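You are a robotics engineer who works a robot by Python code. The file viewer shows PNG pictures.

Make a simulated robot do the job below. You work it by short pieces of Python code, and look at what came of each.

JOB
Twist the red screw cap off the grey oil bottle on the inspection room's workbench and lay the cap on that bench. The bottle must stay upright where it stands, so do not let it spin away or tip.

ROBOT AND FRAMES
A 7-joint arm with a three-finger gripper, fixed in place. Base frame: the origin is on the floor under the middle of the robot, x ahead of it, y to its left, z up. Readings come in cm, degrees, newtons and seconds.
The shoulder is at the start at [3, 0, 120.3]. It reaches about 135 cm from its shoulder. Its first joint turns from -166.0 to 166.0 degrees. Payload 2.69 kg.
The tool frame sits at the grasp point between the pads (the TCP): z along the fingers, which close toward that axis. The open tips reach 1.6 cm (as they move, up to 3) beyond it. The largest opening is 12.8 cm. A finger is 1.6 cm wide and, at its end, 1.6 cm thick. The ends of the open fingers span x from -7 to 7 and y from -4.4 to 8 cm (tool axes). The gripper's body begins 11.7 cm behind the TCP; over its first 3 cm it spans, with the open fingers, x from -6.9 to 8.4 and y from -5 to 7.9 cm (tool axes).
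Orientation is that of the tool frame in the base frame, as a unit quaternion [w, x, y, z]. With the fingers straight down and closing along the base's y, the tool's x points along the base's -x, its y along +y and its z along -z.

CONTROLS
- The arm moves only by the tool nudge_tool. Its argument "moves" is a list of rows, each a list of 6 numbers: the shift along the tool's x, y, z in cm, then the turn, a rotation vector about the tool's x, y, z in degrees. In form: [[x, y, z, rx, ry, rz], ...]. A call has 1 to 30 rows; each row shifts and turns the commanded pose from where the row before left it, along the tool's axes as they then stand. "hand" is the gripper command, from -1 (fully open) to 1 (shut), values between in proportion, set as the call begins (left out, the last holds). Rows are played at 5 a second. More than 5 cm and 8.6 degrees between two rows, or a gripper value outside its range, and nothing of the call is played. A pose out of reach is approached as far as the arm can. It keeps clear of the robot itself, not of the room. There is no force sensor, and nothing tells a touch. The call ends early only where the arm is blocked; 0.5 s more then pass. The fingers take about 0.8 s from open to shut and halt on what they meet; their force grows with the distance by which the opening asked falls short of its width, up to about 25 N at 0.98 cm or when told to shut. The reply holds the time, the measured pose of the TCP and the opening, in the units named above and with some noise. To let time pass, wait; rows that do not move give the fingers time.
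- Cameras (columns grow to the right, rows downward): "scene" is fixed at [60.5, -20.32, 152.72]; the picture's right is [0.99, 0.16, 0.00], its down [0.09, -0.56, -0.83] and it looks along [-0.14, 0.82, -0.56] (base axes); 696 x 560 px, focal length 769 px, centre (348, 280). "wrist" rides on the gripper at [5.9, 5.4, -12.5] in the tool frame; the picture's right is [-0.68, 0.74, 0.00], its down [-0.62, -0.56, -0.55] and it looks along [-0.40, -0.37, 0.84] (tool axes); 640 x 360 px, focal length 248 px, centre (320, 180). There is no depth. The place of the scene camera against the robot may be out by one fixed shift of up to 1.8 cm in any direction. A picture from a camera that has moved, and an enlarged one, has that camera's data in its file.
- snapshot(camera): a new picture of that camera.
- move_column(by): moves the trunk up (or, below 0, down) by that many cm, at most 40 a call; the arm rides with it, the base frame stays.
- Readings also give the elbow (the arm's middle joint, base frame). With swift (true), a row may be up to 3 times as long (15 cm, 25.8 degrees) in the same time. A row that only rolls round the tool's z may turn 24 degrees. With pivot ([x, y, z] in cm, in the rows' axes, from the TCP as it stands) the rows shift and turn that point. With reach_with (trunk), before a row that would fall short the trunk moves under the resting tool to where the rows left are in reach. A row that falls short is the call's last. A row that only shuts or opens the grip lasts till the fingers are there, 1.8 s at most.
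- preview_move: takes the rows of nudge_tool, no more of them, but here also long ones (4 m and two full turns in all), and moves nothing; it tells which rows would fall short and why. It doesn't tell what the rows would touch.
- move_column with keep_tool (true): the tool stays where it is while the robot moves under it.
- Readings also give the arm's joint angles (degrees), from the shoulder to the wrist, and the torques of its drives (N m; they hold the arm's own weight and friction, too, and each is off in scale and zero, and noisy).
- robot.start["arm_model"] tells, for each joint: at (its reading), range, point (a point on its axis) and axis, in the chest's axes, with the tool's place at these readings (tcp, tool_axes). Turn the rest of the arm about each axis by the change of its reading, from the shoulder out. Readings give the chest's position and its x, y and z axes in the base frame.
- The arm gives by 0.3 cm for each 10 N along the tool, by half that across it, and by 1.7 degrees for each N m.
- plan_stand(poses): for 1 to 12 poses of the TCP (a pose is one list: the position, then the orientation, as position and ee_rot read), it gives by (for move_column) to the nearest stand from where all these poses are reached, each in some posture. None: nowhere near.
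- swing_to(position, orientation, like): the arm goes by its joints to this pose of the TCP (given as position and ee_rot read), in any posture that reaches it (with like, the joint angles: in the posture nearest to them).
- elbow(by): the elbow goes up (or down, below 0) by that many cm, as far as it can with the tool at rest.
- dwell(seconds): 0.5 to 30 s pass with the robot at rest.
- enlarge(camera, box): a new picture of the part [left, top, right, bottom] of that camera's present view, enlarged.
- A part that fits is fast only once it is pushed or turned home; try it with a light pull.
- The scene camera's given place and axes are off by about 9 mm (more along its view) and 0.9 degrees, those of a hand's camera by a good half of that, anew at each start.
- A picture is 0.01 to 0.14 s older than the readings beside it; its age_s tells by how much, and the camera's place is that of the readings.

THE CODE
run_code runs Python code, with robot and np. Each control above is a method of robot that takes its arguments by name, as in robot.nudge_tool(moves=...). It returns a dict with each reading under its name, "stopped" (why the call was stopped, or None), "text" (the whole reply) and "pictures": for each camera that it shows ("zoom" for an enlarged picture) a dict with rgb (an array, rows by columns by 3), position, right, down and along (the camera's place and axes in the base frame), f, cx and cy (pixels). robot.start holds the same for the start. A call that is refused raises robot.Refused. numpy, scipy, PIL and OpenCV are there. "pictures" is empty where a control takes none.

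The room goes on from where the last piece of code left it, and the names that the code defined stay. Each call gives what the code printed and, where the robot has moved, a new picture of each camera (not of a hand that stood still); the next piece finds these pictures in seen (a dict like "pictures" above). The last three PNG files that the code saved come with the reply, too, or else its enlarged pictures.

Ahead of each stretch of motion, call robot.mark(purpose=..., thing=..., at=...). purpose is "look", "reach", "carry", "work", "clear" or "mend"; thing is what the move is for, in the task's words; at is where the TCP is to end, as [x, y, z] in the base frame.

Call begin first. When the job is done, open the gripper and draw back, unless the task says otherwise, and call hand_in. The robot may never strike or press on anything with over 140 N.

Request:
begin()

```text
The code runs in /workdir/runs/start0.
clock: 0.0
position: [33.13, 60.33, 125.44]
ee_rot: [0.0, 0.0, 1.0, -0.001]
grip_width: 12.79
joint angles: [-63.5, 4.7, 22.9, 86.4, 0.0, 65.9, 63.5]
joint torques: [-0.42, -24.53, -26.08, -22.06, 0.21, -0.18, 0.03]
elbow: [11.32, 17.11, 170.07]
trunk travel left (down, up): [-15.0, 20.0]
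chest position: [-0.02, 0.1, 120.31]
chest axes: [[1.0, 0.0003, 0.0], [-0.0003, 1.0, -0.0001], [0.0, 0.0001, 1.0]]
at 0 s; pictures: scene, wrist
```

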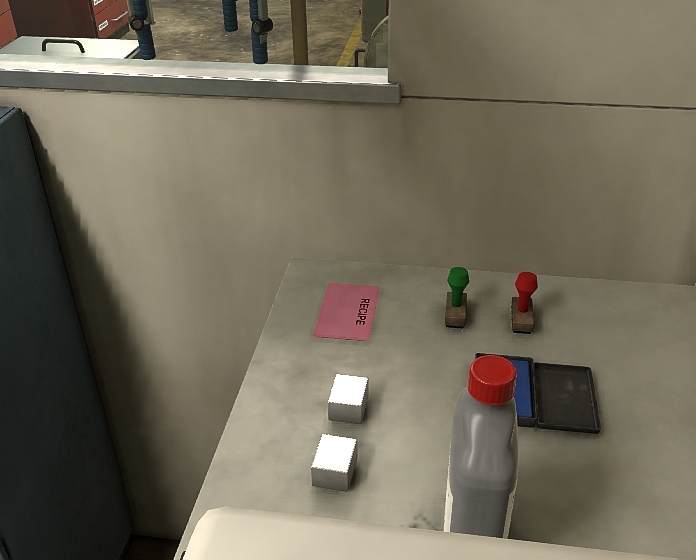

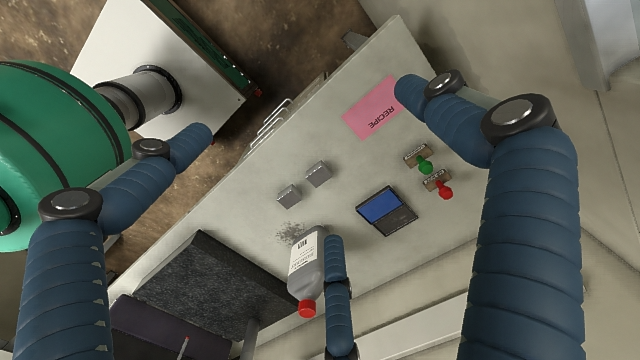

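```python
import json
from PIL import Image
s=robot.start
for k,v in s.items():
    if k!='pictures': print(k, v)
for c,p in s['pictures'].items():
    print(c,{k:(v if k!='rgb' else v.shape) for k,v in p.items()})
r=robot.enlarge(camera='scene',box=[400,330,620,560])
print(r['text'])
r=robot.enlarge(camera='wrist',box=[230,200,390,340])
print(r['text'])
```

```text
stopped None
text clock: 0.0
position: [33.13, 60.33, 125.44]
ee_rot: [0.0, 0.0, 1.0, -0.001]
grip_width: 12.79
joint angles: [-63.5, 4.7, 22.9, 86.4, 0.0, 65.9, 63.5]
joint torques: [-0.42, -24.53, -26.08, -22.06, 0.21, -0.18, 0.03]
elbow: [11.32, 17.11, 170.07]
trunk travel left (down, up): [-15.0, 20.0]
chest position: [-0.02, 0.1, 120.31]
chest axes: [[1.0, 0.0003, 0.0], [-0.0003, 1.0, -0.0001], [0.0, 0.0001, 1.0]]
clock 0.0
position [33.13, 60.33, 125.44]
ee_rot [0.0, 0.0, 1.0, -0.001]
grip_width 12.79
joint angles [-63.5, 4.7, 22.9, 86.4, 0.0, 65.9, 63.5]
joint torques [-0.42, -24.53, -26.08, -22.06, 0.21, -0.18, 0.03]
elbow [11.32, 17.11, 170.07]
trunk travel left (down, up) [-15.0, 20.0]
chest position [-0.02, 0.1, 120.31]
chest axes [[1.0, 0.0003, 0.0], [-0.0003, 1.0, -0.0001], [0.0, 0.0001, 1.0]]
arm_model {'at': [-63.51, 4.73, 22.92, 86.41, 0.0, 65.94, 63.48], 'range': [[-164.0, 164.0], [-84.0, 118.0], [-26.0, 95.0], [2.0, 147.0], [-164.0, 164.0], [-115.0, 115.0], [-172.0, 172.0]], 'point': [[3.0, -0.01, -17.77], [2.99, -0.01, 0.03], [4.01, 2.02, 27.49], [11.49, 17.03, 49.82], [18.94, 31.98, 47.29], [33.03, 60.25, 33.19], [33.03, 60.26, 26.19]], 'axis': [[0.0, 0.0001, -1.0], [-0.895, 0.4461, 0.0], [-0.895, 0.4461, 0.0], [-0.895, 0.4461, 0.0], [0.4073, 0.8173, -0.4076], [-0.895, 0.446, 0.0], [0.0001, 0.0001, -1.0]], 'slides': [False, False, False, False, False, False, False], 'tcp': [33.03, 60.26,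 5.19], 'tool_axes': [[-1.0, -0.0005, -0.0001], [-0.0005, 1.0, 0.0001], [0.0001, 0.0001, -1.0]]}
scene {'position': array([ 60.5 , -20.32, 152.72]), 'right': array([0.9863, 0.1647, 0.    ]), 'down': array([ 0.0927, -0.555 , -0.8267]), 'along': array([-0.1362,  0.8154, -0.5627]), 'f': 769.3, 'cx': 348.0, 'cy': 280.0, 'age_s': 0.106, 'rgb': (560, 696, 3)}
wrist {'position': array([ 27.04,  65.75, 137.8 ]), 'right': array([ 0.676 ,  0.7369, -0.0008]), 'down': array([ 0.6167, -0.5651,  0.5479]), 'along': array([ 0.4033, -0.3709, -0.8365]), 'f': 247.9, 'cx': 320.0, 'cy': 180.0, 'age_s': 0.115, 'rgb': (360, 640, 3)}
2.43 times; it has an f, cx and cy of its own
2.57 times; it has an f, cx and cy of its own
at 0 s; pictures: 002_zoom.png, 003_zoom.png
```

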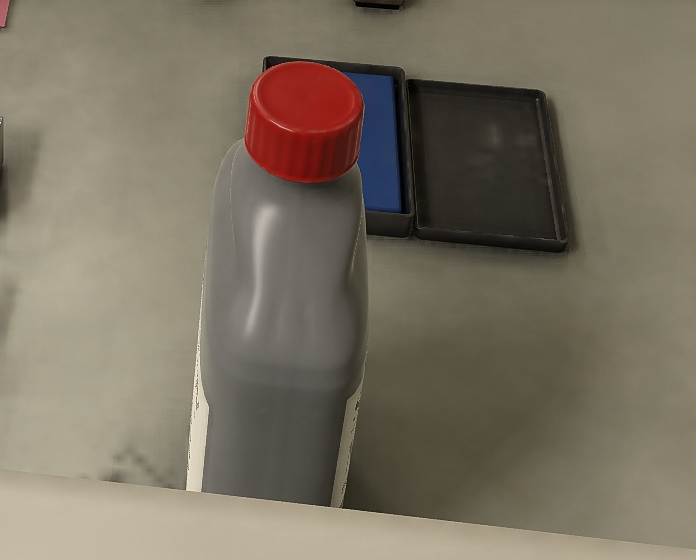

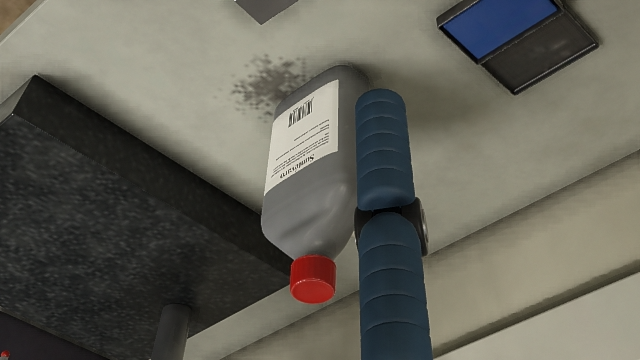

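```python
def ray(p,u,v):
    d=np.array(p['along'])+np.array(p['right'])*(u-p['cx'])/p['f']+np.array(p['down'])*(v-p['cy'])/p['f']
    return np.array(p['position'],float), d/np.linalg.norm(d)
def tri(*rs):
    A=np.zeros((3,3));b=np.zeros(3)
    for o,d in rs:
        M=np.eye(3)-np.outer(d,d);A+=M;b+=M@o
    x=np.linalg.solve(A,b)
    return x,[float(np.linalg.norm(np.cross(x-o,d))) for o,d in rs]
def proj(p,X):
    d=np.array(X,float)-p['position']
    z=d@p['along']
    return np.array([p['cx']+p['f']*(d@p['right'])/z,p['cy']+p['f']*(d@p['down'])/z])
def onz(p,u,v,z):
    o,d=ray(p,u,v);return o+d*(z-o[2])/d[2]
S0=robot.start['pictures']['scene'];W0=robot.start['pictures']['wrist']
print('cap',tri(ray(S0,493,370),ray(W0,306.5,312.5)))
print('green',tri(ray(S0,458,272),ray(W0,426,168)))
print('red',tri(ray(S0,526,277),ray(W0,446,193)))
print('pink corners',tri(ray(S0,328,283),ray(W0,393,75)),tri(ray(S0,315,337),ray(W0,342,116)),tri(ray(S0,369,340),ray(W0,362,141)))
print('table corner',tri(ray(S0,290,260),ray(W0,397,14)))
r=robot.enlarge(camera='wrist',box=[90,200,330,360])
r=robot.enlarge(camera='wrist',box=[240,130,460,290])
r=robot.enlarge(camera='scene',box=[170,240,696,560])
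```

```text
cap (array([ 63.67963726,  29.24631275, 110.17235172]), [0.8826388317122039, 0.8826388317122159])
green (array([60.15630053, 64.71778286, 96.15179448]), [0.985983023796181, 0.9859830237962075])
red (array([68.8542437 , 64.79555812, 96.03321265]), [1.1854302546204927, 1.1854302546204962])
pink corners (array([42.46293349, 69.62789193, 89.74437447]), [0.08674385394471863, 0.08674385394472701]) (array([42.61860943, 57.9024964 , 88.90003877]), [0.38764926703102853, 0.38764926703100133]) (array([49.71973965, 57.68761908, 89.35357798]), [0.5797320952868932, 0.5797320952869086])
table corner (array([35.33573773, 75.3843305 , 89.24438833]), [0.23013527951099616, 0.23013527951098])
at 0 s; pictures: 004_zoom.png, 005_zoom.png, 006_zoom.png
```

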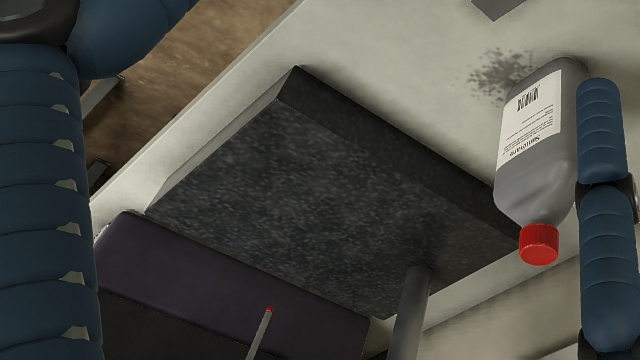

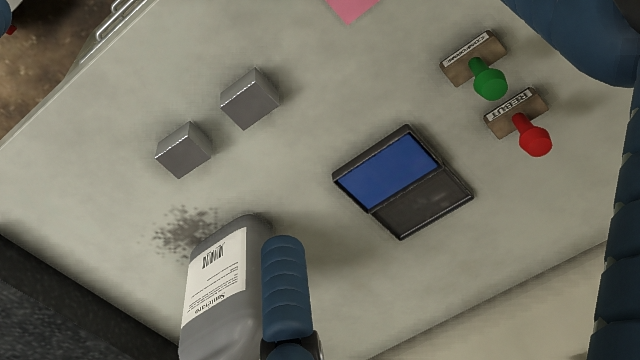

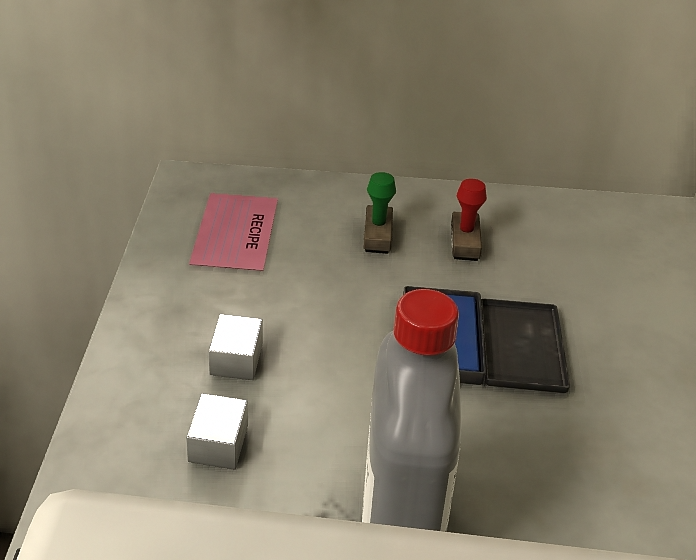

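```python
from scipy.spatial.transform import Rotation as Rot, Slerp
def q2R(q): return Rot.from_quat([q[1],q[2],q[3],q[0]])
def R2q(R):
    x,y,z,w=R.as_quat();return [w,x,y,z]
Rdown=q2R([0,0,1,0])
def Ryaw(a): return Rot.from_euler('z',a,degrees=True)*Rdown   # a = ccw yaw from above
def yaw_of(q):
    return (q2R(q)*Rdown.inv()).as_rotvec(degrees=True)
cmd={'p':np.array([33.1,60.33,125.45]),'R':Rdown}
def rows_for(poses,p=None,R=None):
    p=cmd['p'].copy() if p is None else p;R=cmd['R'] if R is None else R
    rows=[]
    for P,Q in poses:
        P=np.array(P,float)
        rows.append([float(x) for x in list(R.inv().apply(P-p))+list((R.inv()*Q).as_rotvec(degrees=True))])
        p,R=P,Q
    return rows
for name,uv in dict(g1=(202,229),g2=(194,241),g3=(145,280),g4=(237,319),post=(248,322),ruby=(191,316)).items():
    print(name,[np.round(onz(W0,*uv,z),1) for z in (89,95,100)])
for z in (110,120,130,140): print(z,np.round(onz(S0,215,508,z),1),np.round(onz(S0,690,545,z),1))
n=20
s_=lambda t: t
P0=cmd['p'].copy();P1=np.array([63.5,29.5,120.0])
poses=[(P0+(P1-P0)*t,Ryaw(-138*t)) for t in np.linspace(0,1,n+1)[1:]]
rows=rows_for(poses)
print(robot.preview_move(moves=rows)['text'])
print(robot.plan_stand(poses=[[63.5,29.5,110]+R2q(Ryaw(a)) for a in (-138,-40,60,180)]+[[70,38,91]+R2q(Ryaw(180))])['text'])
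```

```text
g1 [array([40.7,  9.9, 89. ]), array([39. , 16.7, 95. ]), array([ 37.6,  22.5, 100. ])]
g2 [array([41.8,  4.2, 89. ]), array([39.9, 11.8, 95. ]), array([ 38.4,  18.1, 100. ])]
g3 [array([ 40.9, -23.1,  89. ]), array([ 39.2, -12.1,  95. ]), array([ 37.8,  -3. , 100. ])]
g4 [array([ 75.3, -20.5,  89. ]), array([69.3, -9.9, 95. ]), array([ 64.4,  -1. , 100. ])]
post [array([ 79.4, -19.1,  89. ]), array([72.9, -8.7, 95. ]), array([ 67.6,   0. , 100. ])]
ruby [array([ 62.6, -31.2,  89. ]), array([ 58.2, -19.3,  95. ]), array([ 54.6,  -9.4, 100. ])]
110 [ 45.7  12.6 110. ] [ 77.3  14.8 110. ]
120 [ 49.2   4.9 120. ] [ 73.4   6.6 120. ]
130 [ 52.6  -2.8 130. ] [ 69.5  -1.6 130. ]
140 [ 56.1 -10.5 140. ] [ 65.5  -9.9 140. ]
every row is in reach
by: 0.0
at 0 s; pictures: scene, wrist
```

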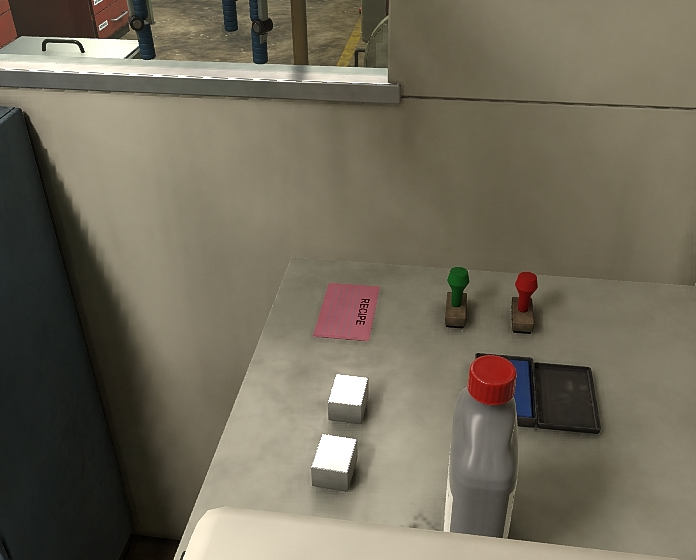

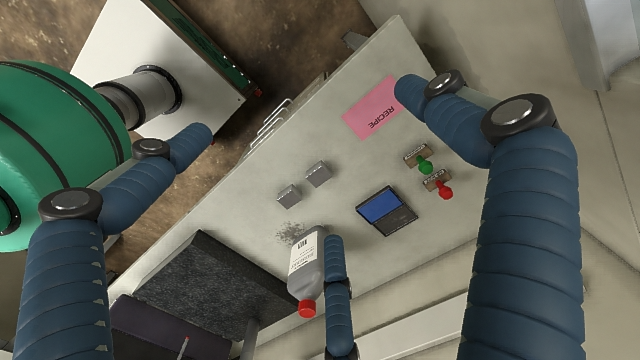

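```python
log=[]
def go(poses,hand=None,**kw):
    rows=rows_for(poses)
    if hand is not None: kw['hand']=hand
    r=robot.nudge_tool(moves=rows,**kw)
    if r['stopped'] is None:
        cmd['p']=np.array(poses[-1][0],float);cmd['R']=poses[-1][1]
    log.append(r)
    print(r['text']);print('stopped',r['stopped'],'rot',np.round(yaw_of(r['ee_rot']),2),'cmd',cmd['p'])
    return r
robot.mark(purpose='reach',thing='red screw cap',at=[63.5,29.5,109.5])
r=go(poses,hand=0.0)
print(r['pictures'].keys())
```

```text
clock: 4.5
position: [63.45, 29.54, 120.04]
ee_rot: [-0.004, 0.933, 0.359, 0.0]
grip_width: 6.36
joint angles: [-25.8, 5.6, 25.4, 88.4, 0.4, 60.6, 163.5]
joint torques: [-0.8, -24.57, -26.36, -21.56, 0.14, -0.38, 0.02]
elbow: [21.54, 9.04, 168.93]
joints allow a turn about the tool's z of: [0.0, -330.0]
trunk travel left (down, up): [-15.0, 20.0]
chest position: [-0.01, 0.1, 120.31]
chest axes: [[1.0, 0.0003, -0.0001], [-0.0003, 1.0, -0.0002], [0.0001, 0.0002, 1.0]]
stopped None rot [   0.      0.59 -137.91] cmd [ 63.5  29.5 120. ]
dict_keys([])
at 4 s; pictures: scene, wrist
```

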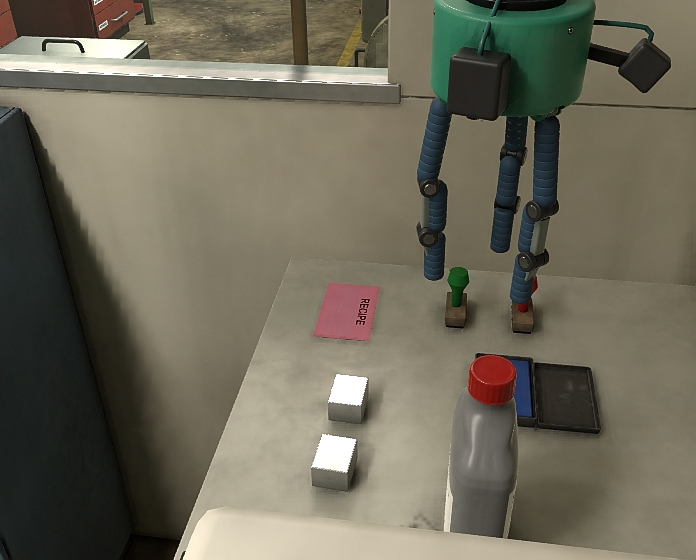

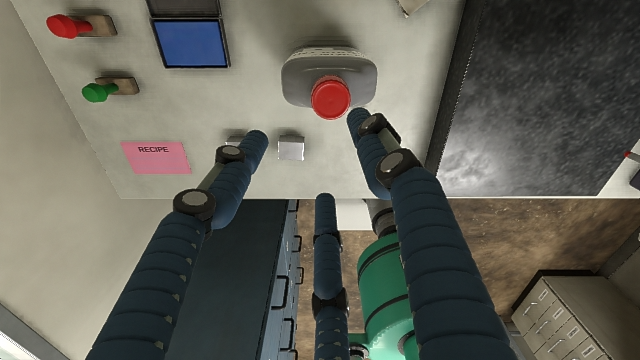

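```python
S1=seen['scene'];W1=seen['wrist'];r1=log[-1]
print({k:v for k,v in W1.items() if k!='rgb'})
Z={}
Z['w1cap']=robot.enlarge(camera='wrist',box=[260,35,400,135])['pictures']['zoom']
Z['s1fing']=robot.enlarge(camera='scene',box=[380,200,620,420])['pictures']['zoom']
Z['w1top']=robot.enlarge(camera='wrist',box=[330,0,510,100])['pictures']['zoom']
for k,p in Z.items(): print(k,{a:(v if a!='rgb' else v.shape) for a,v in p.items()})
```

```text
{'position': array([ 71.52,  29.35, 132.51]), 'right': array([-0.0081, -1.    , -0.0046]), 'down': array([-0.8352,  0.0042,  0.55  ]), 'along': array([-0.5499,  0.0083, -0.8351]), 'f': 247.9, 'cx': 320.0, 'cy': 180.0, 'age_s': 0.133}
w1cap {'position': array([ 71.52,  29.35, 132.51]), 'right': array([-0.0081, -1.    , -0.0046]), 'down': array([-0.8352,  0.0042,  0.55  ]), 'along': array([-0.5499,  0.0083, -0.8351]), 'f': 892.5, 'cx': 284.0, 'cy': 522.0, 'age_s': 0.133, 'rgb': (360, 640, 3)}
s1fing {'position': array([ 60.5 , -20.32, 152.72]), 'right': array([0.9863, 0.1647, 0.    ]), 'down': array([ 0.0927, -0.555 , -0.8267]), 'along': array([-0.1362,  0.8154, -0.5627]), 'f': 1958.2, 'cx': -38.9, 'cy': 203.6, 'age_s': 0.124, 'rgb': (560, 696, 3)}
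w1top {'position': array([ 71.52,  29.35, 132.51]), 'right': array([-0.0081, -1.    , -0.0046]), 'down': array([-0.8352,  0.0042,  0.55  ]), 'along': array([-0.5499,  0.0083, -0.8351]), 'f': 881.5, 'cx': -35.6, 'cy': 640.0, 'age_s': 0.133, 'rgb': (360, 640, 3)}
at 4 s; pictures: 012_zoom.png, 013_zoom.png, 014_zoom.png
```

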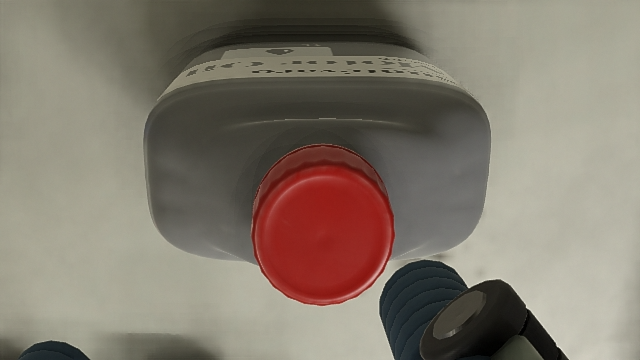

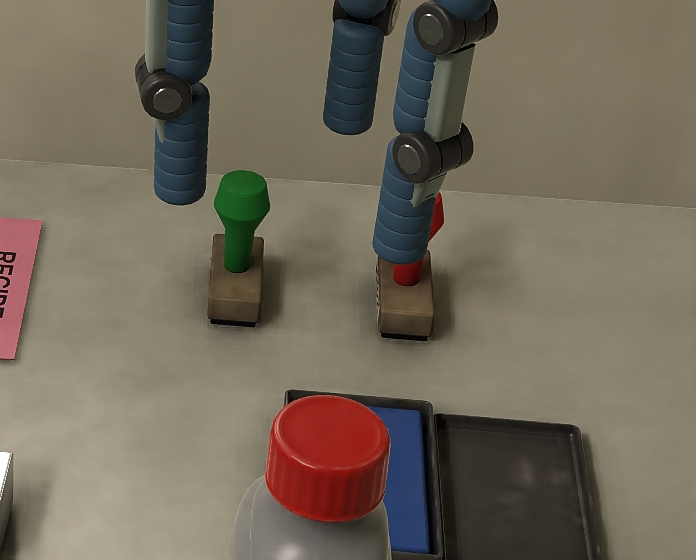

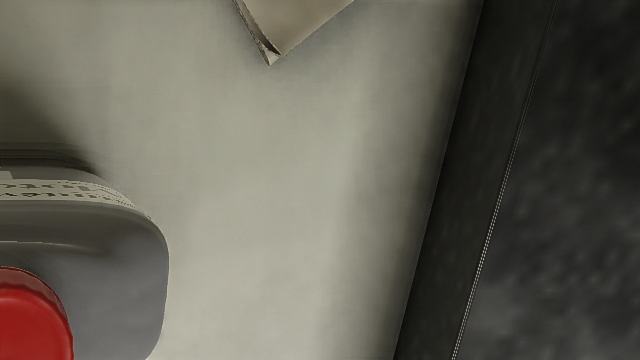

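```python
import os,cv2
print(os.listdir('.'))
def crop(p,box,s=6,name='c.png',pts=None):
    im=Image.fromarray(np.asarray(p['rgb']).astype(np.uint8)).crop(box)
    im=im.resize((im.width*s,im.height*s),Image.BICUBIC)
    a=np.array(im)
    if pts is not None:
        for u,v in pts:
            cv2.drawMarker(a,(int(round((u-box[0])*s)),int(round((v-box[1])*s))),(255,255,0),cv2.MARKER_CROSS,9,1)
    Image.fromarray(a).save(name)
def quad(mask):
    n,l,st,_=cv2.connectedComponentsWithStats(mask.astype(np.uint8))
    k=1+np.argmax(st[1:,4]);m=(l==k).astype(np.uint8)
    c=max(cv2.findContours(m,cv2.RETR_EXTERNAL,cv2.CHAIN_APPROX_NONE)[0],key=len)
    h=cv2.convexHull(c)
    for e in np.linspace(0.5,10,40):
        ap=cv2.approxPolyDP(h,e,True)[:,0]
        if len(ap)==4:break
    c=c[:,0].astype(float);L=[];cen=ap.mean(0)
    for i in range(4):
        a,b=ap[i].astype(float),ap[(i+1)%4].astype(float);d=(b-a)/np.linalg.norm(b-a);nn=np.array([-d[1],d[0]])
        t=(c-a)@d/np.linalg.norm(b-a);sel=(abs((c-a)@nn)<2)&(t>.12)&(t<.88)
        q=c[sel];mu=q.mean(0);u,s,vt=np.linalg.svd(q-mu);nn=vt[1]
        if nn@(mu-cen)<0: nn=-nn
        L.append((nn,nn@mu+0.5*max(abs(nn))))
    return np.array([np.linalg.solve(np.array([L[i-1][0],L[i][0]]),[L[i-1][1],L[i][1]]) for i in range(4)])+0.5
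for nm,p in (('S0',S0),('W0',W0),('W1',W1)):
    a=p['rgb'].astype(int)
    pink=(a[...,0]-a[...,1]>35)&(a[...,2]-a[...,1]>3)&(a[...,1]>55)
    blue=(a[...,2]-a[...,0]>55)&(a[...,2]-a[...,1]>35)
    print(nm,'pink',np.round(quad(pink),1).tolist())
    try: print(nm,'blue',np.round(quad(blue),1).tolist())
    except Exception as e: print(e)
Z['w1fing']=robot.enlarge(camera='wrist',box=[200,90,440,230])['pictures']['zoom']
Z['s1cube']=robot.enlarge(camera='scene',box=[280,360,420,500])['pictures']['zoom']
Z['w1st']=robot.enlarge(camera='wrist',box=[30,0,250,124])['pictures']['zoom']
for k,p in Z.items(): print(k,p['f'],p['cx'],p['cy'])
```

```text
['now.json', '.link', '.new', '.mark', '.shown', 'printed.txt', 'pics']
S0 pink [[329.6, 283.7], [378.8, 287.8], [367.7, 340.0], [314.0, 335.7]]
S0 blue [[518.2, 379.8], [527.0, 399.3], [530.8, 416.4], [516.6, 413.0]]
W0 pink [[391.8, 74.0], [401.8, 109.6], [362.3, 140.4], [341.6, 117.0]]
W0 blue [[401.3, 203.7], [371.3, 222.4], [358.5, 210.3], [389.2, 189.9]]
W1 pink [[191.2, 173.2], [135.2, 173.2], [120.5, 142.9], [181.2, 143.0]]
W1 blue [[217.4, 23.0], [225.5, 65.0], [167.8, 65.0], [155.1, 23.0]]
w1cap 892.5 284.0 522.0
s1fing 1958.2 -38.9 203.6
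w1top 881.5 -35.6 640.0
w1fing 637.5 320.0 231.4
s1cube 3077.2 340.0 -320.0
w1st 719.7 842.6 522.6
at 4 s; pictures: 015_zoom.png, 016_zoom.png, 017_zoom.png
```

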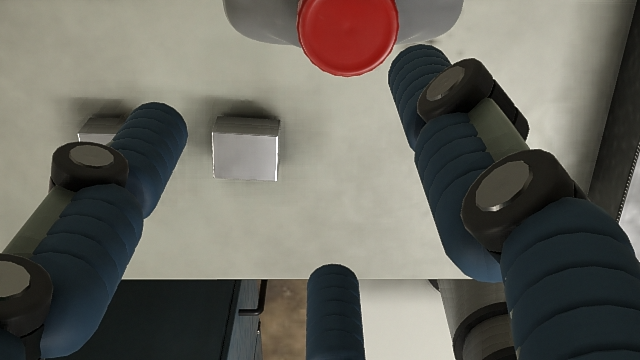

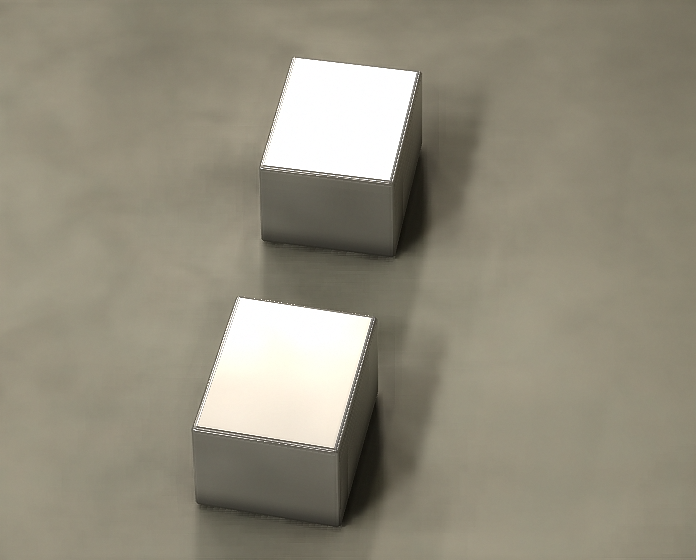

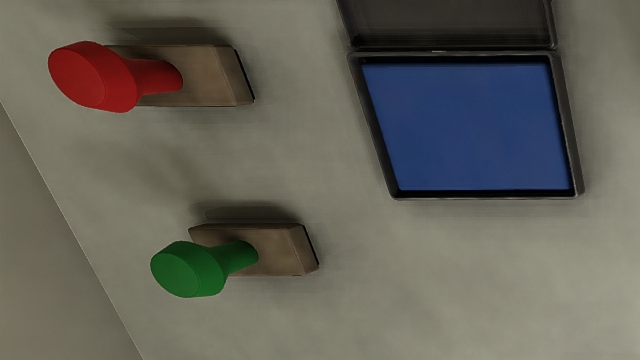

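```python
from scipy.optimize import least_squares
def camM(p): return np.array([p['right'],p['down'],p['along']],float).T
def toolpose(r): return np.array(r['position'],float),q2R(r['ee_rot'])
T0=toolpose(robot.start);T1=toolpose(r1)
def fix(p,kind,x):
    # corrections expressed in the camera's own axes
    c=x[0:6] if kind=='s' else x[6:12]
    M=camM(p);q=dict(p);q['position']=np.array(p['position'])+M@c[:3]
    M2=M@Rot.from_rotvec(c[3:6],degrees=True).as_matrix()
    q['right'],q['down'],q['along']=M2.T
    return q
obs=[] # name,pic,kind,uv,sigma
def add(n,p,k,uv,s): obs.append((n,p,k,np.array(uv,float),s))
for n,a,b,c in (('A',(329.6,283.7),(391.8,74.0),(135.2,173.2)),('B',(378.8,287.8),None,(120.5,142.9)),('C',(367.7,340),(362.3,140.4),(181.2,143)),('D',(314,335.7),(341.6,117),(191.2,173.2))):
    add(n,S0,'s',a,1.0);add(n,W1,'w',c,.6)
    if b: add(n,W0,'w',b,.6)
for n,b,c in (('b1',(401.3,203.7),(155.1,23)),('b2',(371.3,222.4),(217.4,23)),('b3',(358.5,210.3),(225.5,65)),('b4',(389.2,189.9),(167.8,65))):
    add(n,W0,'w',b,1.2);add(n,W1,'w',c,1.2)
for n,a,c in (('c1',(237,296),(213,178)),('c2',(376,317),(211,132)),('c3',(338,451),(279,135)),('c4',(193,429),(277,181))):
    add(n,Z['s1cube'],'s',a,2.5);add(n,Z['w1fing'],'w',c,1.5)
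add('cap',Z['s1fing'],'s',(330,432),2);add('cap',Z['w1cap'],'w',(324,235),2);add('cap',W0,'w',(307.3,312.8),.6)
add('rs',Z['w1st'],'w',(78,74),3);add('rs',S0,'s',(526.5,276),1.2);add('rs',W0,'w',(446,193.6),.8)
add('gs',Z['w1st'],'w',(175,272),3);add('gs',Z['s1fing'],'s',(242,182),2.5);add('gs',W0,'w',(426,168.2),.8)
add('tc',S0,'s',(290,260),1.5);add('tc',W0,'w',(397,14),2);add('tc',W1,'w',(121,198),1.5)
# finger ends: tool angle 90 -> base -48 ; -30 -> base 72 ; 210 -> base 192
fobs=[(T1,90,Z['s1fing'],'s',(400,248),3),(T1,-30,Z['s1fing'],'s',(348,121),3),(T1,210,Z['s1fing'],'s',(180,190),3),
      (T1,90,Z['w1fing'],'w',(419,70),3),(T1,-30,Z['w1fing'],'w',(159,127),3),(T1,210,Z['w1fing'],'w',(333,282),3)]
def solve():
    names=sorted({o[0] for o in obs})
    X0=[tri(*[ray(o[1],*o[3]) for o in obs if o[0]==n])[0] for n in names]
    x0=np.concatenate([np.zeros(12),[4,2.8],np.ravel(X0)])
    def res(x):
        P=dict(zip(names,x[14:].reshape(-1,3)));R=[]
        for n,p,k,uv,s in obs: R+=list((proj(fix(p,k,x),P[n])-uv)/s)
        for T,a,p,k,uv,s in fobs:
            X=T[0]+T[1].apply([x[12]*np.cos(np.radians(a)),x[12]*np.sin(np.radians(a)),x[13]])
            R+=list((proj(fix(p,k,x),X)-uv)/s)
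        R+=list(x[:3]/1.0)+list(x[3:6]/.6)+list(x[6:9]/.35)+list(x[9:12]/.35)
        R+=[(P[a][2]-P['A'][2])/.05 for a in 'BCD']+[(P['tc'][2]-P['A'][2])/.1]+[(P[a][2]-P['c1'][2])/.05 for a in ('c2','c3','c4')]
        return np.array(R)
    o=least_squares(res,x0,loss='soft_l1');x=o.x
    sd=np.sqrt(np.diag(np.linalg.inv(o.jac.T@o.jac)))
    print('scene',np.round(x[:6],2),'wrist',np.round(x[6:12],2),'finger',np.round(x[12:14],2),np.round(sd[12:14],2),'rms',np.sqrt(np.mean(o.fun**2)))
    P=dict(zip(names,x[14:].reshape(-1,3)))
    for i,n in enumerate(names): print(n,np.round(P[n],2),np.round(sd[14+3*i:17+3*i],2))
    print(np.round(o.fun,1))
    return x,P
xc,P=solve()
```

```text
scene [ 0.45  1.76  0.2  -0.35  0.02  1.63] wrist [ 0.37  0.15 -0.03  0.11  0.02 -0.18] finger [3.95 2.72] [0.07 0.48] rms 0.5944131350341633
A [43.17 69.91 86.75] [0.15 0.28 0.66]
B [50.42 69.73 86.74] [0.18 0.31 0.66]
C [50.4  57.45 86.76] [0.13 0.2  0.66]
D [43.2  57.49 86.76] [0.12 0.18 0.66]
b1 [70.82 54.45 87.91] [0.27 0.3  0.71]
b2 [70.79 44.92 87.96] [0.26 0.24 0.76]
b3 [64.94 44.93 88.05] [0.23 0.23 0.74]
b4 [64.96 54.53 87.95] [0.24 0.28 0.71]
c1 [47.96 37.58 89.34] [0.13 0.12 0.67]
c2 [51.84 37.32 89.33] [0.12 0.13 0.68]
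c3 [51.54 32.44 89.34] [0.12 0.11 0.68]
c4 [47.66 32.72 89.34] [0.14 0.11 0.68]
cap [ 64.81  28.09 108.74] [0.09 0.08 0.52]
gs [61.66 64.8  93.53] [0.2  0.3  0.58]
rs [70.6  64.8  93.43] [0.25 0.35 0.59]
tc [35.95 75.99 86.71] [0.26 0.4  0.67]
[-0.  -0.5 -1.  -0.1 -1.2  0.2 -0.2 -0.6  0.2 -0.4 -0.1  0.2 -0.3 -0.6
 -0.5 -0.4  0.2  0.3 -0.  -0.3 -0.2 -0.5  0.1  0.   0.1  0.  -0.2 -0.
 -0.1 -0.  -0.4 -0.  -0.2 -0.1 -0.2 -0.  -0.1 -0.1  0.  -0.2  0.2  0.
 -0.1 -0.5  0.5 -0.3  0.   0.4 -0.6  0.2  0.1  0.2 -0.2  0.2  0.2 -0.2
  0.3  0.2  0.5 -0.4  0.1  0.8  0.1  1.1  2.2  0.7  0.1  0.6 -0.2  0.8
  2.3  0.6  0.1 -1.4  0.2  0.7  0.5  0.9 -0.2 -0.4 -0.2  0.   0.2  0.4
  0.4  0.3 -0.5 -0.2  0.1 -0.3  0.4  1.8  0.2 -0.6  0.   2.7  1.   0.4
 -0.1  0.3  0.1 -0.5 -0.   0.2  0.2 -0.4 -0.1  0.2  0. ]
at 4 s; pictures: none, as the robot has not moved
```

```python
cap=P['cap'].copy()
robot.mark(purpose='reach',thing='red screw cap',at=[64.8,28.1,110.1])
R=Ryaw(-138)
poses=[([64.1,28.85,118.0],R),([64.65,28.25,115.5],R),([64.81,28.09,113.0],R),([64.81,28.09,111.2],R),([64.81,28.09,110.2],R)]
r2=go(poses)
Z['w2']=robot.enlarge(camera='wrist',box=[210,70,430,240])['pictures']['zoom']
Z['s2']=robot.enlarge(camera='scene',box=[410,300,580,440])['pictures']['zoom']
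for k in ('w2','s2'): print(k,Z[k]['f'],Z[k]['cx'],Z[k]['cy'])
```

```text
clock: 6.1
position: [64.78, 28.2, 110.29]
ee_rot: [0.0, 0.933, 0.36, 0.0]
grip_width: 6.36
joint angles: [-24.4, 9.0, 29.5, 89.7, 0.2, 51.7, 162.1]
joint torques: [-0.6, -27.12, -26.31, -19.94, 0.2, -0.34, -0.06]
elbow: [25.76, 10.25, 166.28]
joints allow a turn about the tool's z of: [10.0, -330.0]
trunk travel left (down, up): [-15.0, 20.0]
chest position: [-0.01, 0.09, 120.31]
chest axes: [[1.0, 0.0003, -0.0001], [-0.0003, 1.0, -0.0001], [0.0001, 0.0001, 1.0]]
stopped None rot [   0.     0.  -137.8] cmd [ 64.81  28.09 110.2 ]
w2 525.0 320.0 232.9
s2 3077.2 -240.0 -80.0
at 6 s; pictures: scene, wrist, 019_zoom.png, 020_zoom.png
```

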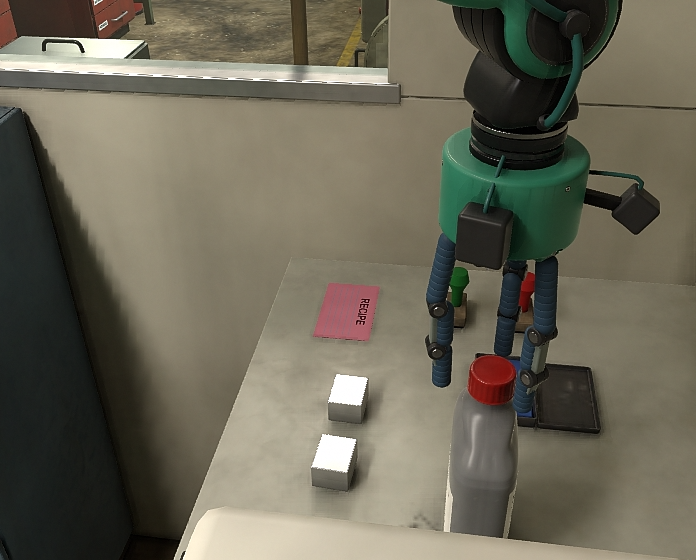

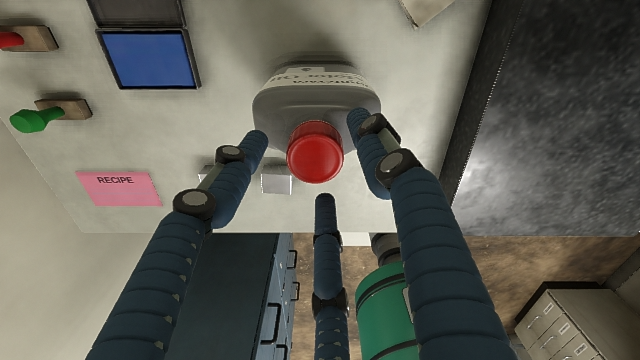

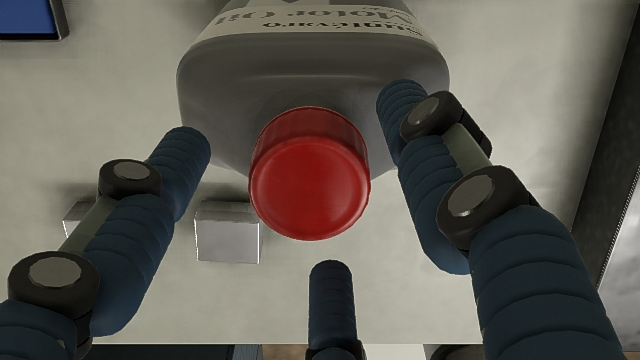

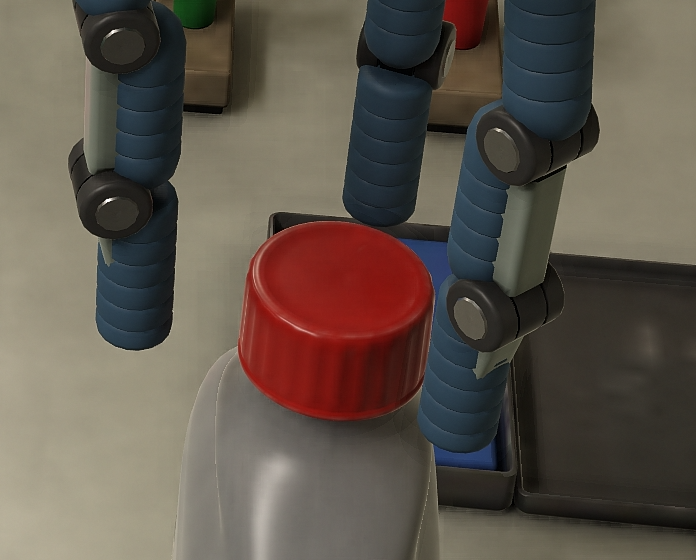

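```python
S2=seen['scene'];W2=seen['wrist'];T2=toolpose(r2)
a=W2['rgb'].astype(int)
pink=(a[...,0]-a[...,1]>35)&(a[...,2]-a[...,1]>3)&(a[...,1]>55)
q=quad(pink);print(np.round(q,1))
for n in 'ABCD':
    pr=proj(fix(W2,'w',xc),P[n]);k=np.argmin(np.linalg.norm(q-pr,axis=1));print(n,np.round(pr,1),np.round(q[k],1));add(n,W2,'w',q[k],.6)
def redpts(p,thr=1.9):
    a=p['rgb'].astype(float)
    m=((a[...,0]>thr*a[...,1])&(a[...,0]>thr*a[...,2])&(a[...,0]>35)).astype(np.uint8)
    n,l,st,ce=cv2.connectedComponentsWithStats(m);k=1+np.argmax(st[1:,4])
    c=max(cv2.findContours((l==k).astype(np.uint8),cv2.RETR_EXTERNAL,cv2.CHAIN_APPROX_NONE)[0],key=len)
    return c[:,0].astype(float)+.5
def support(pts,n=24):
    an=np.linspace(0,2*np.pi,n,endpoint=False);D=np.c_[np.cos(an),np.sin(an)]
    return (pts@D.T).max(0)
def projN(p,X):
    d=np.array(X,float)-p['position'];z=d@p['along']
    return np.c_[p['cx']+p['f']*(d@p['right'])/z,p['cy']+p['f']*(d@p['down'])/z]
th=np.linspace(0,2*np.pi,72,endpoint=False)
def cyl(c,r,h,b=.2):
    return np.vstack([np.c_[c[0]+rr*np.cos(th),c[1]+rr*np.sin(th),np.full(72,c[2]-dz)] for rr,dz in ((r-b,0),(r-.3*b,.3*b),(r,b),(r,h))])
caps=[(Z['s1fing'],'s'),(Z['s2'],'s'),(Z['w1cap'],'w'),(Z['w2'],'w')]
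sup=[support(redpts(p))+.5 for p,k in caps]
add('cap',Z['w2'],'w',(309.5,189),2)
fobs+=[(T2,90,Z['s2'],'s',(459,425),3),(T2,-30,Z['s2'],'s',(379,203),3),(T2,210,Z['s2'],'s',(135,325),3)]
xc,P=solve()
def rc(y): return np.concatenate([support(projN(fix(p,k,xc),cyl(y[:3],y[3],y[4])))-s for (p,k),s in zip(caps,sup)])
o=least_squares(rc,[64.8,28.1,108.7,1.9,2.2],loss='soft_l1');print(np.round(o.x,2),np.round(o.fun.reshape(4,-1),0))
capfit=o.x
```

```text
[[161.7 205.3]
 [ 96.  205.2]
 [ 75.9 173.1]
 [147.8 172.9]]
A [ 96.9 206.3] [ 96.  205.2]
B [ 77.  173.4] [ 75.9 173.1]
C [148.2 173.6] [147.8 172.9]
D [162.7 206.3] [161.7 205.3]
scene [ 0.42  2.34 -0.22 -0.21  0.02  1.14] wrist [ 0.33  0.07 -0.06  0.46  0.21 -0.38] finger [4.02 3.13] [0.04 0.4 ] rms 0.6915683395225268
A [43.09 70.34 86.06] [0.15 0.16 0.44]
B [50.34 70.24 86.06] [0.16 0.21 0.44]
C [50.4  57.76 86.07] [0.12 0.13 0.44]
D [43.16 57.75 86.07] [0.11 0.12 0.44]
b1 [71.05 54.84 87.18] [0.2  0.26 0.57]
b2 [71.06 45.19 87.16] [0.19 0.22 0.6 ]
b3 [65.13 45.16 87.28] [0.19 0.21 0.59]
b4 [65.11 54.87 87.23] [0.2  0.24 0.56]
c1 [48.06 37.55 88.73] [0.11 0.12 0.44]
c2 [51.97 37.32 88.73] [0.1  0.12 0.44]
c3 [51.69 32.39 88.74] [0.1  0.11 0.44]
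c4 [47.78 32.63 88.73] [0.11 0.1  0.44]
cap [ 64.96  28.11 108.25] [0.06 0.07 0.39]
gs [61.7  65.18 93.  ] [0.17 0.24 0.46]
rs [70.74 65.27 92.89] [0.18 0.29 0.48]
tc [35.73 76.37 86.02] [0.26 0.3  0.45]
[ 0.3 -0.6 -2.2 -0.3 -0.7  0.3 -0.4 -0.6 -0.9 -0.2 -0.2  0.3 -0.9 -0.7
 -0.3 -0.4  0.3  0.1 -0.8 -0.5  0.1 -0.3  0.3  0.1  0.1  0.1 -0.1 -0.
 -0.  -0.  -0.4 -0.  -0.2 -0.1 -0.2 -0.  -0.1 -0.  -0.  -0.3  0.4 -0.2
 -0.2 -0.5  0.5 -0.5 -0.1  0.4 -0.5 -0.1 -0.   0.1 -0.1  0.  -0.  -0.
 -0.6 -0.5 -0.2 -0.1  0.   0.8  0.   1.6  2.6  0.8 -0.1  0.7 -0.3  1.2
  2.3  0.7  0.1 -1.3  0.1  0.9  0.2  0.9  0.4  0.7  1.1 -0.4  0.4 -0.
  1.1  0.4  0.7  0.5 -1.1 -0.  -0.9  0.2 -1.2  0.1  0.4  0.6 -0.2 -0.4
 -0.1 -0.2  0.8 -0.1  1.5  0.3  0.6 -0.3  0.4  2.3 -0.2 -0.4  0.   1.9
  0.9  0.2 -0.2  1.3  0.6 -1.1  0.1  0.2  0.1 -0.4 -0.1  0.2  0. ]
[ 64.96  28.11 108.33   1.93   2.28] [[-1. -2. -2. -1. -1. -1. -1. -0. -0.  1.  0.  0. -1.  1.  1.  2.  0. -1.
   0. -1. -1.  1. -0. -0.]
 [ 0. -2. -2. -1. -1. -1.  0. -0.  0.  1.  1.  0. -0.  2.  2.  2.  1.  2.
   2. -0. -1.  0. -0. -0.]
 [-0. -1. -2. -3. -3. -4. -3. -3. -3. -2. -1. -1.  1.  2.  1.  2.  2.  2.
   3.  2.  1.  1. -1. -0.]
 [ 2.  2.  1.  1.  1.  0.  0. -1. -1. -1. -2. -1. -0. -2. -2. -1. -0.  0.
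   1.  1.  2.  1.  1.  1.]]
at 6 s; pictures: none, as the robot has not moved
```

```python
R=Ryaw(-138)
r=go([([64.97,28.05,109.8],R)])
r3=go([(cmd['p'],R)],hand=1.0)
Z['w3']=robot.enlarge(camera='wrist',box=[210,50,430,220])['pictures']['zoom']
Z['s3']=robot.enlarge(camera='scene',box=[410,300,580,440])['pictures']['zoom']
Z['s3b']=robot.enlarge(camera='scene',box=[400,380,580,550])['pictures']['zoom']
```

```text
clock: 6.7
position: [64.89, 28.06, 109.81]
ee_rot: [-0.002, 0.933, 0.361, 0.0]
grip_width: 6.36
joint angles: [-24.3, 9.3, 29.7, 89.6, 0.3, 51.4, 161.9]
joint torques: [-0.68, -26.11, -27.13, -18.92, 0.04, -0.36, -0.06]
elbow: [26.03, 10.35, 165.8]
joints allow a turn about the tool's z of: [10.0, -330.0]
trunk travel left (down, up): [-15.0, 20.0]
chest position: [-0.03, 0.08, 120.31]
chest axes: [[1.0, 0.0003, 0.0001], [-0.0003, 1.0, 0.0], [-0.0001, 0.0, 1.0]]
stopped None rot [   0.      0.3  -137.69] cmd [ 64.97  28.05 109.8 ]
clock: 7.9
position: [64.95, 28.04, 109.83]
ee_rot: [-0.002, 0.933, 0.36, 0.0]
grip_width: 3.93
joint angles: [-24.3, 9.4, 29.7, 89.6, 0.2, 51.4, 161.9]
joint torques: [-1.3, -25.96, -26.21, -19.7, 0.23, -0.23, -0.02]
elbow: [25.95, 10.48, 166.27]
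joints allow a turn about the tool's z of: [10.0, -330.0]
trunk travel left (down, up): [-15.0, 20.0]
chest position: [-0.01, 0.09, 120.31]
chest axes: [[1.0, 0.0003, -0.0001], [-0.0003, 1.0, 0.0], [0.0001, 0.0, 1.0]]
stopped None rot [   0.     0.3 -137.8] cmd [ 64.97  28.05 109.8 ]
at 8 s; pictures: scene, wrist, 024_zoom.png, 025_zoom.png, 026_zoom.png
```

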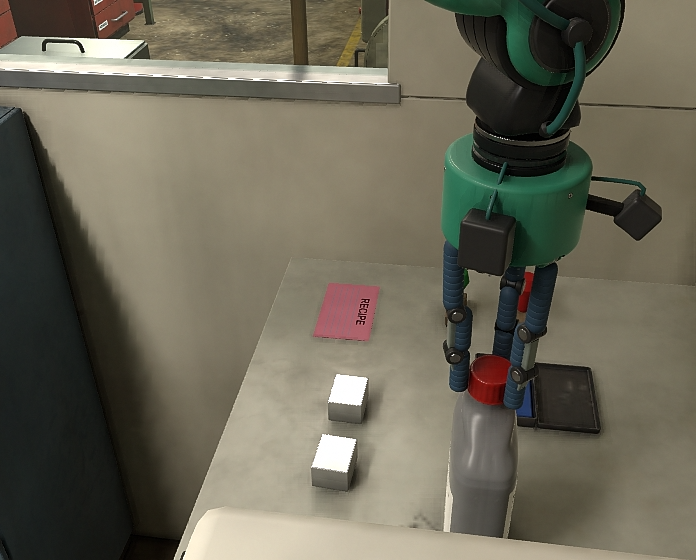

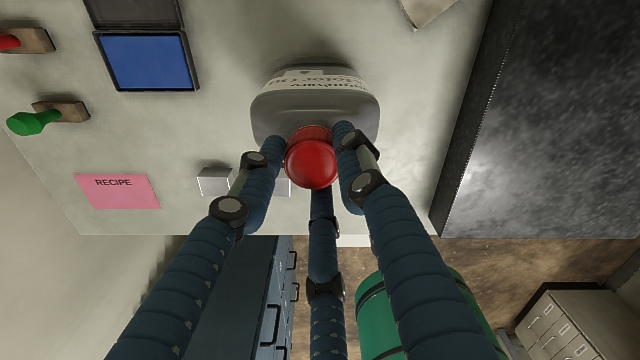

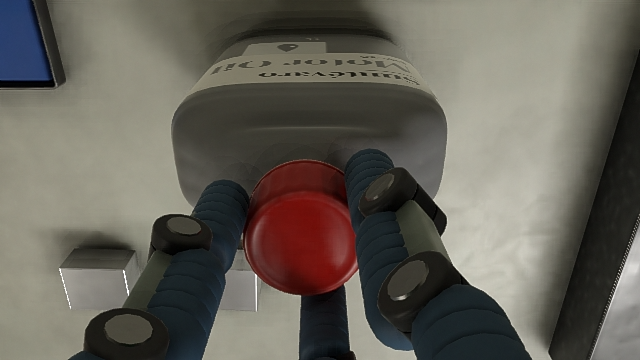

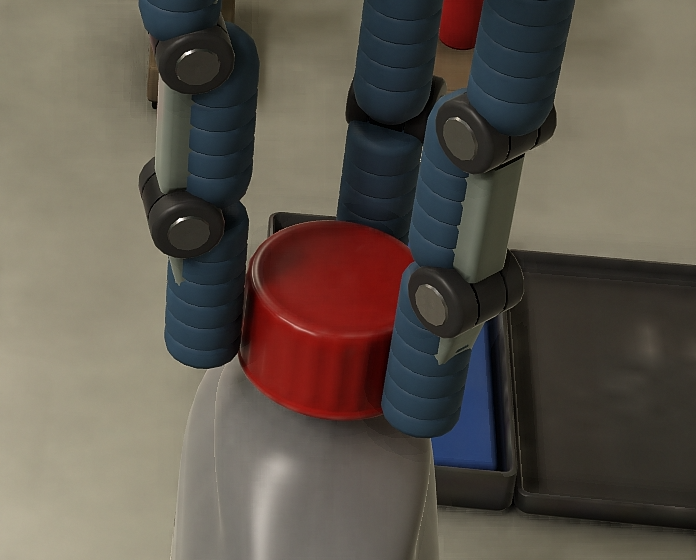

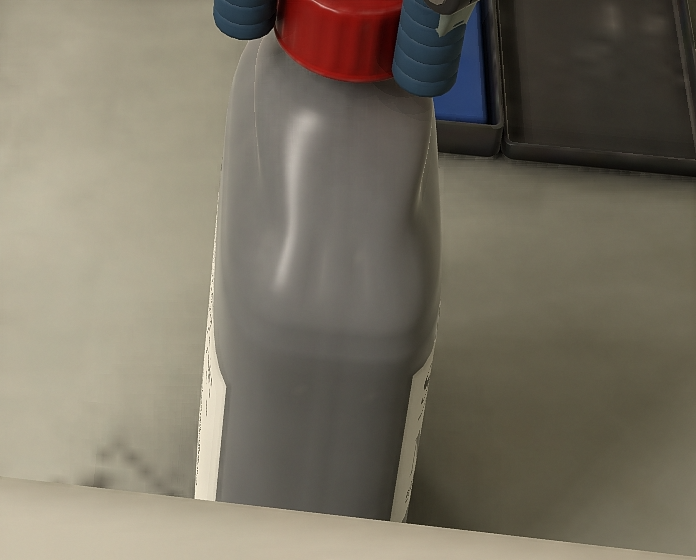

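```python
S3=seen['scene'];W3=seen['wrist']
robot.mark(purpose='work',thing='red screw cap',at=[64.97,28.05,109.8])
r4=go([([64.97,28.05,109.4],R),([64.97,28.05,109.0],R)])
Z['s4']=robot.enlarge(camera='scene',box=[410,300,580,440])['pictures']['zoom']
```

```text
clock: 8.5
position: [64.98, 28.05, 109.83]
ee_rot: [-0.002, 0.933, 0.36, 0.0]
grip_width: 3.93
joint angles: [-24.3, 9.5, 29.6, 89.4, 0.1, 51.4, 162.0]
joint torques: [-1.6, -19.04, -19.7, -12.61, 0.33, -1.37, 0.1]
elbow: [26.12, 10.25, 166.11]
joints allow a turn about the tool's z of: [10.0, -330.0]
trunk travel left (down, up): [-15.0, 20.0]
chest position: [-0.07, 0.06, 120.33]
chest axes: [[1.0, 0.0003, 0.0005], [-0.0003, 1.0, 0.0002], [-0.0005, -0.0002, 1.0]]
stopped None rot [   0.     0.3 -137.8] cmd [ 64.97  28.05 109.  ]
at 9 s; pictures: scene, wrist, 029_zoom.png
```

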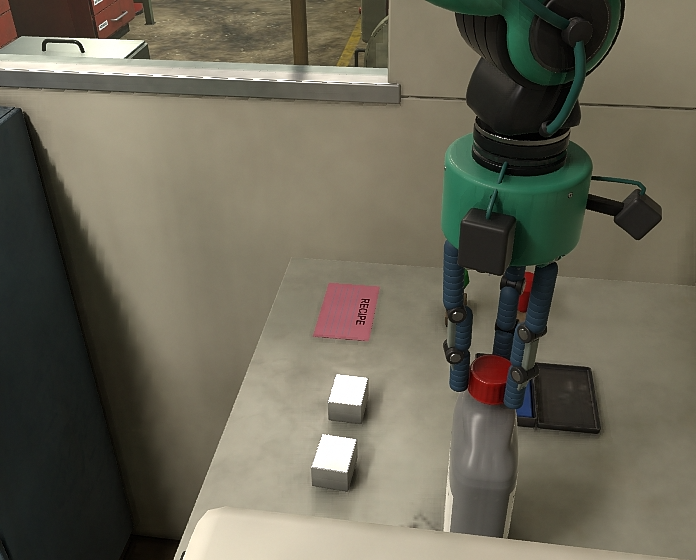

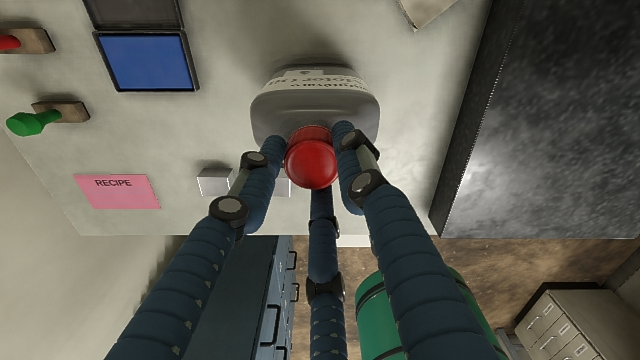

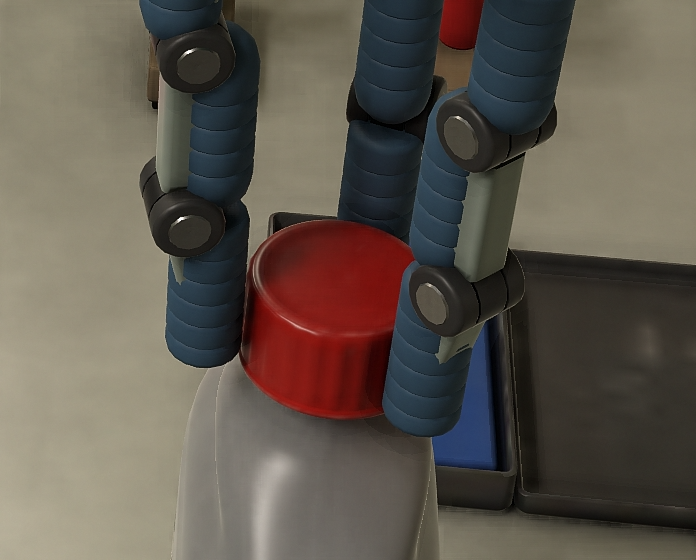

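```python
r5=go([([64.97,28.05,108.7],R),([64.97,28.05,108.4],R)])
if r5['position'][2]>109.6:
    r6=go([(cmd['p'],Ryaw(-138+a)) for a in (2,4,6,8)])
Z['s6']=robot.enlarge(camera='scene',box=[410,300,580,440])['pictures']['zoom']
Z['s6b']=robot.enlarge(camera='scene',box=[400,380,580,550])['pictures']['zoom']
Z['w6']=robot.enlarge(camera='wrist',box=[210,50,430,220])['pictures']['zoom']
```

```text
clock: 9.2
position: [65.1, 28.05, 109.85]
ee_rot: [0.0, 0.933, 0.359, 0.002]
grip_width: 3.93
joint angles: [-24.3, 9.6, 29.7, 89.3, 0.0, 51.2, 162.2]
joint torques: [-3.52, -12.41, -14.92, -7.81, 1.06, -1.65, 0.04]
elbow: [26.52, 10.49, 165.84]
joints allow a turn about the tool's z of: [10.0, -330.0]
trunk travel left (down, up): [-15.0, 20.0]
chest position: [-0.14, -0.07, 120.34]
chest axes: [[1.0, 0.0003, 0.0009], [-0.0003, 1.0, 0.0006], [-0.0009, -0.0006, 1.0]]
stopped None rot [   0.3     0.   -137.91] cmd [ 64.97  28.05 108.4 ]
clock: 10.2
position: [65.17, 28.05, 109.82]
ee_rot: [0.001, 0.908, 0.418, 0.008]
grip_width: 3.87
joint angles: [-24.3, 9.4, 29.8, 89.5, 0.0, 50.5, 154.8]
joint torques: [-3.24, -11.27, -12.16, -1.69, 0.79, 0.57, -0.03]
elbow: [26.17, 10.48, 166.13]
joints allow a turn about the tool's z of: [10.0, -320.0]
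trunk travel left (down, up): [-15.0, 20.0]
chest position: [-0.11, -0.06, 120.33]
chest axes: [[1.0, 0.0003, 0.0007], [-0.0003, 1.0, 0.0004], [-0.0007, -0.0004, 1.0]]
stopped None rot [   1.15   -0.14 -130.56] cmd [ 64.97  28.05 108.4 ]
at 10 s; pictures: scene, wrist, 033_zoom.png, 034_zoom.png, 035_zoom.png
```

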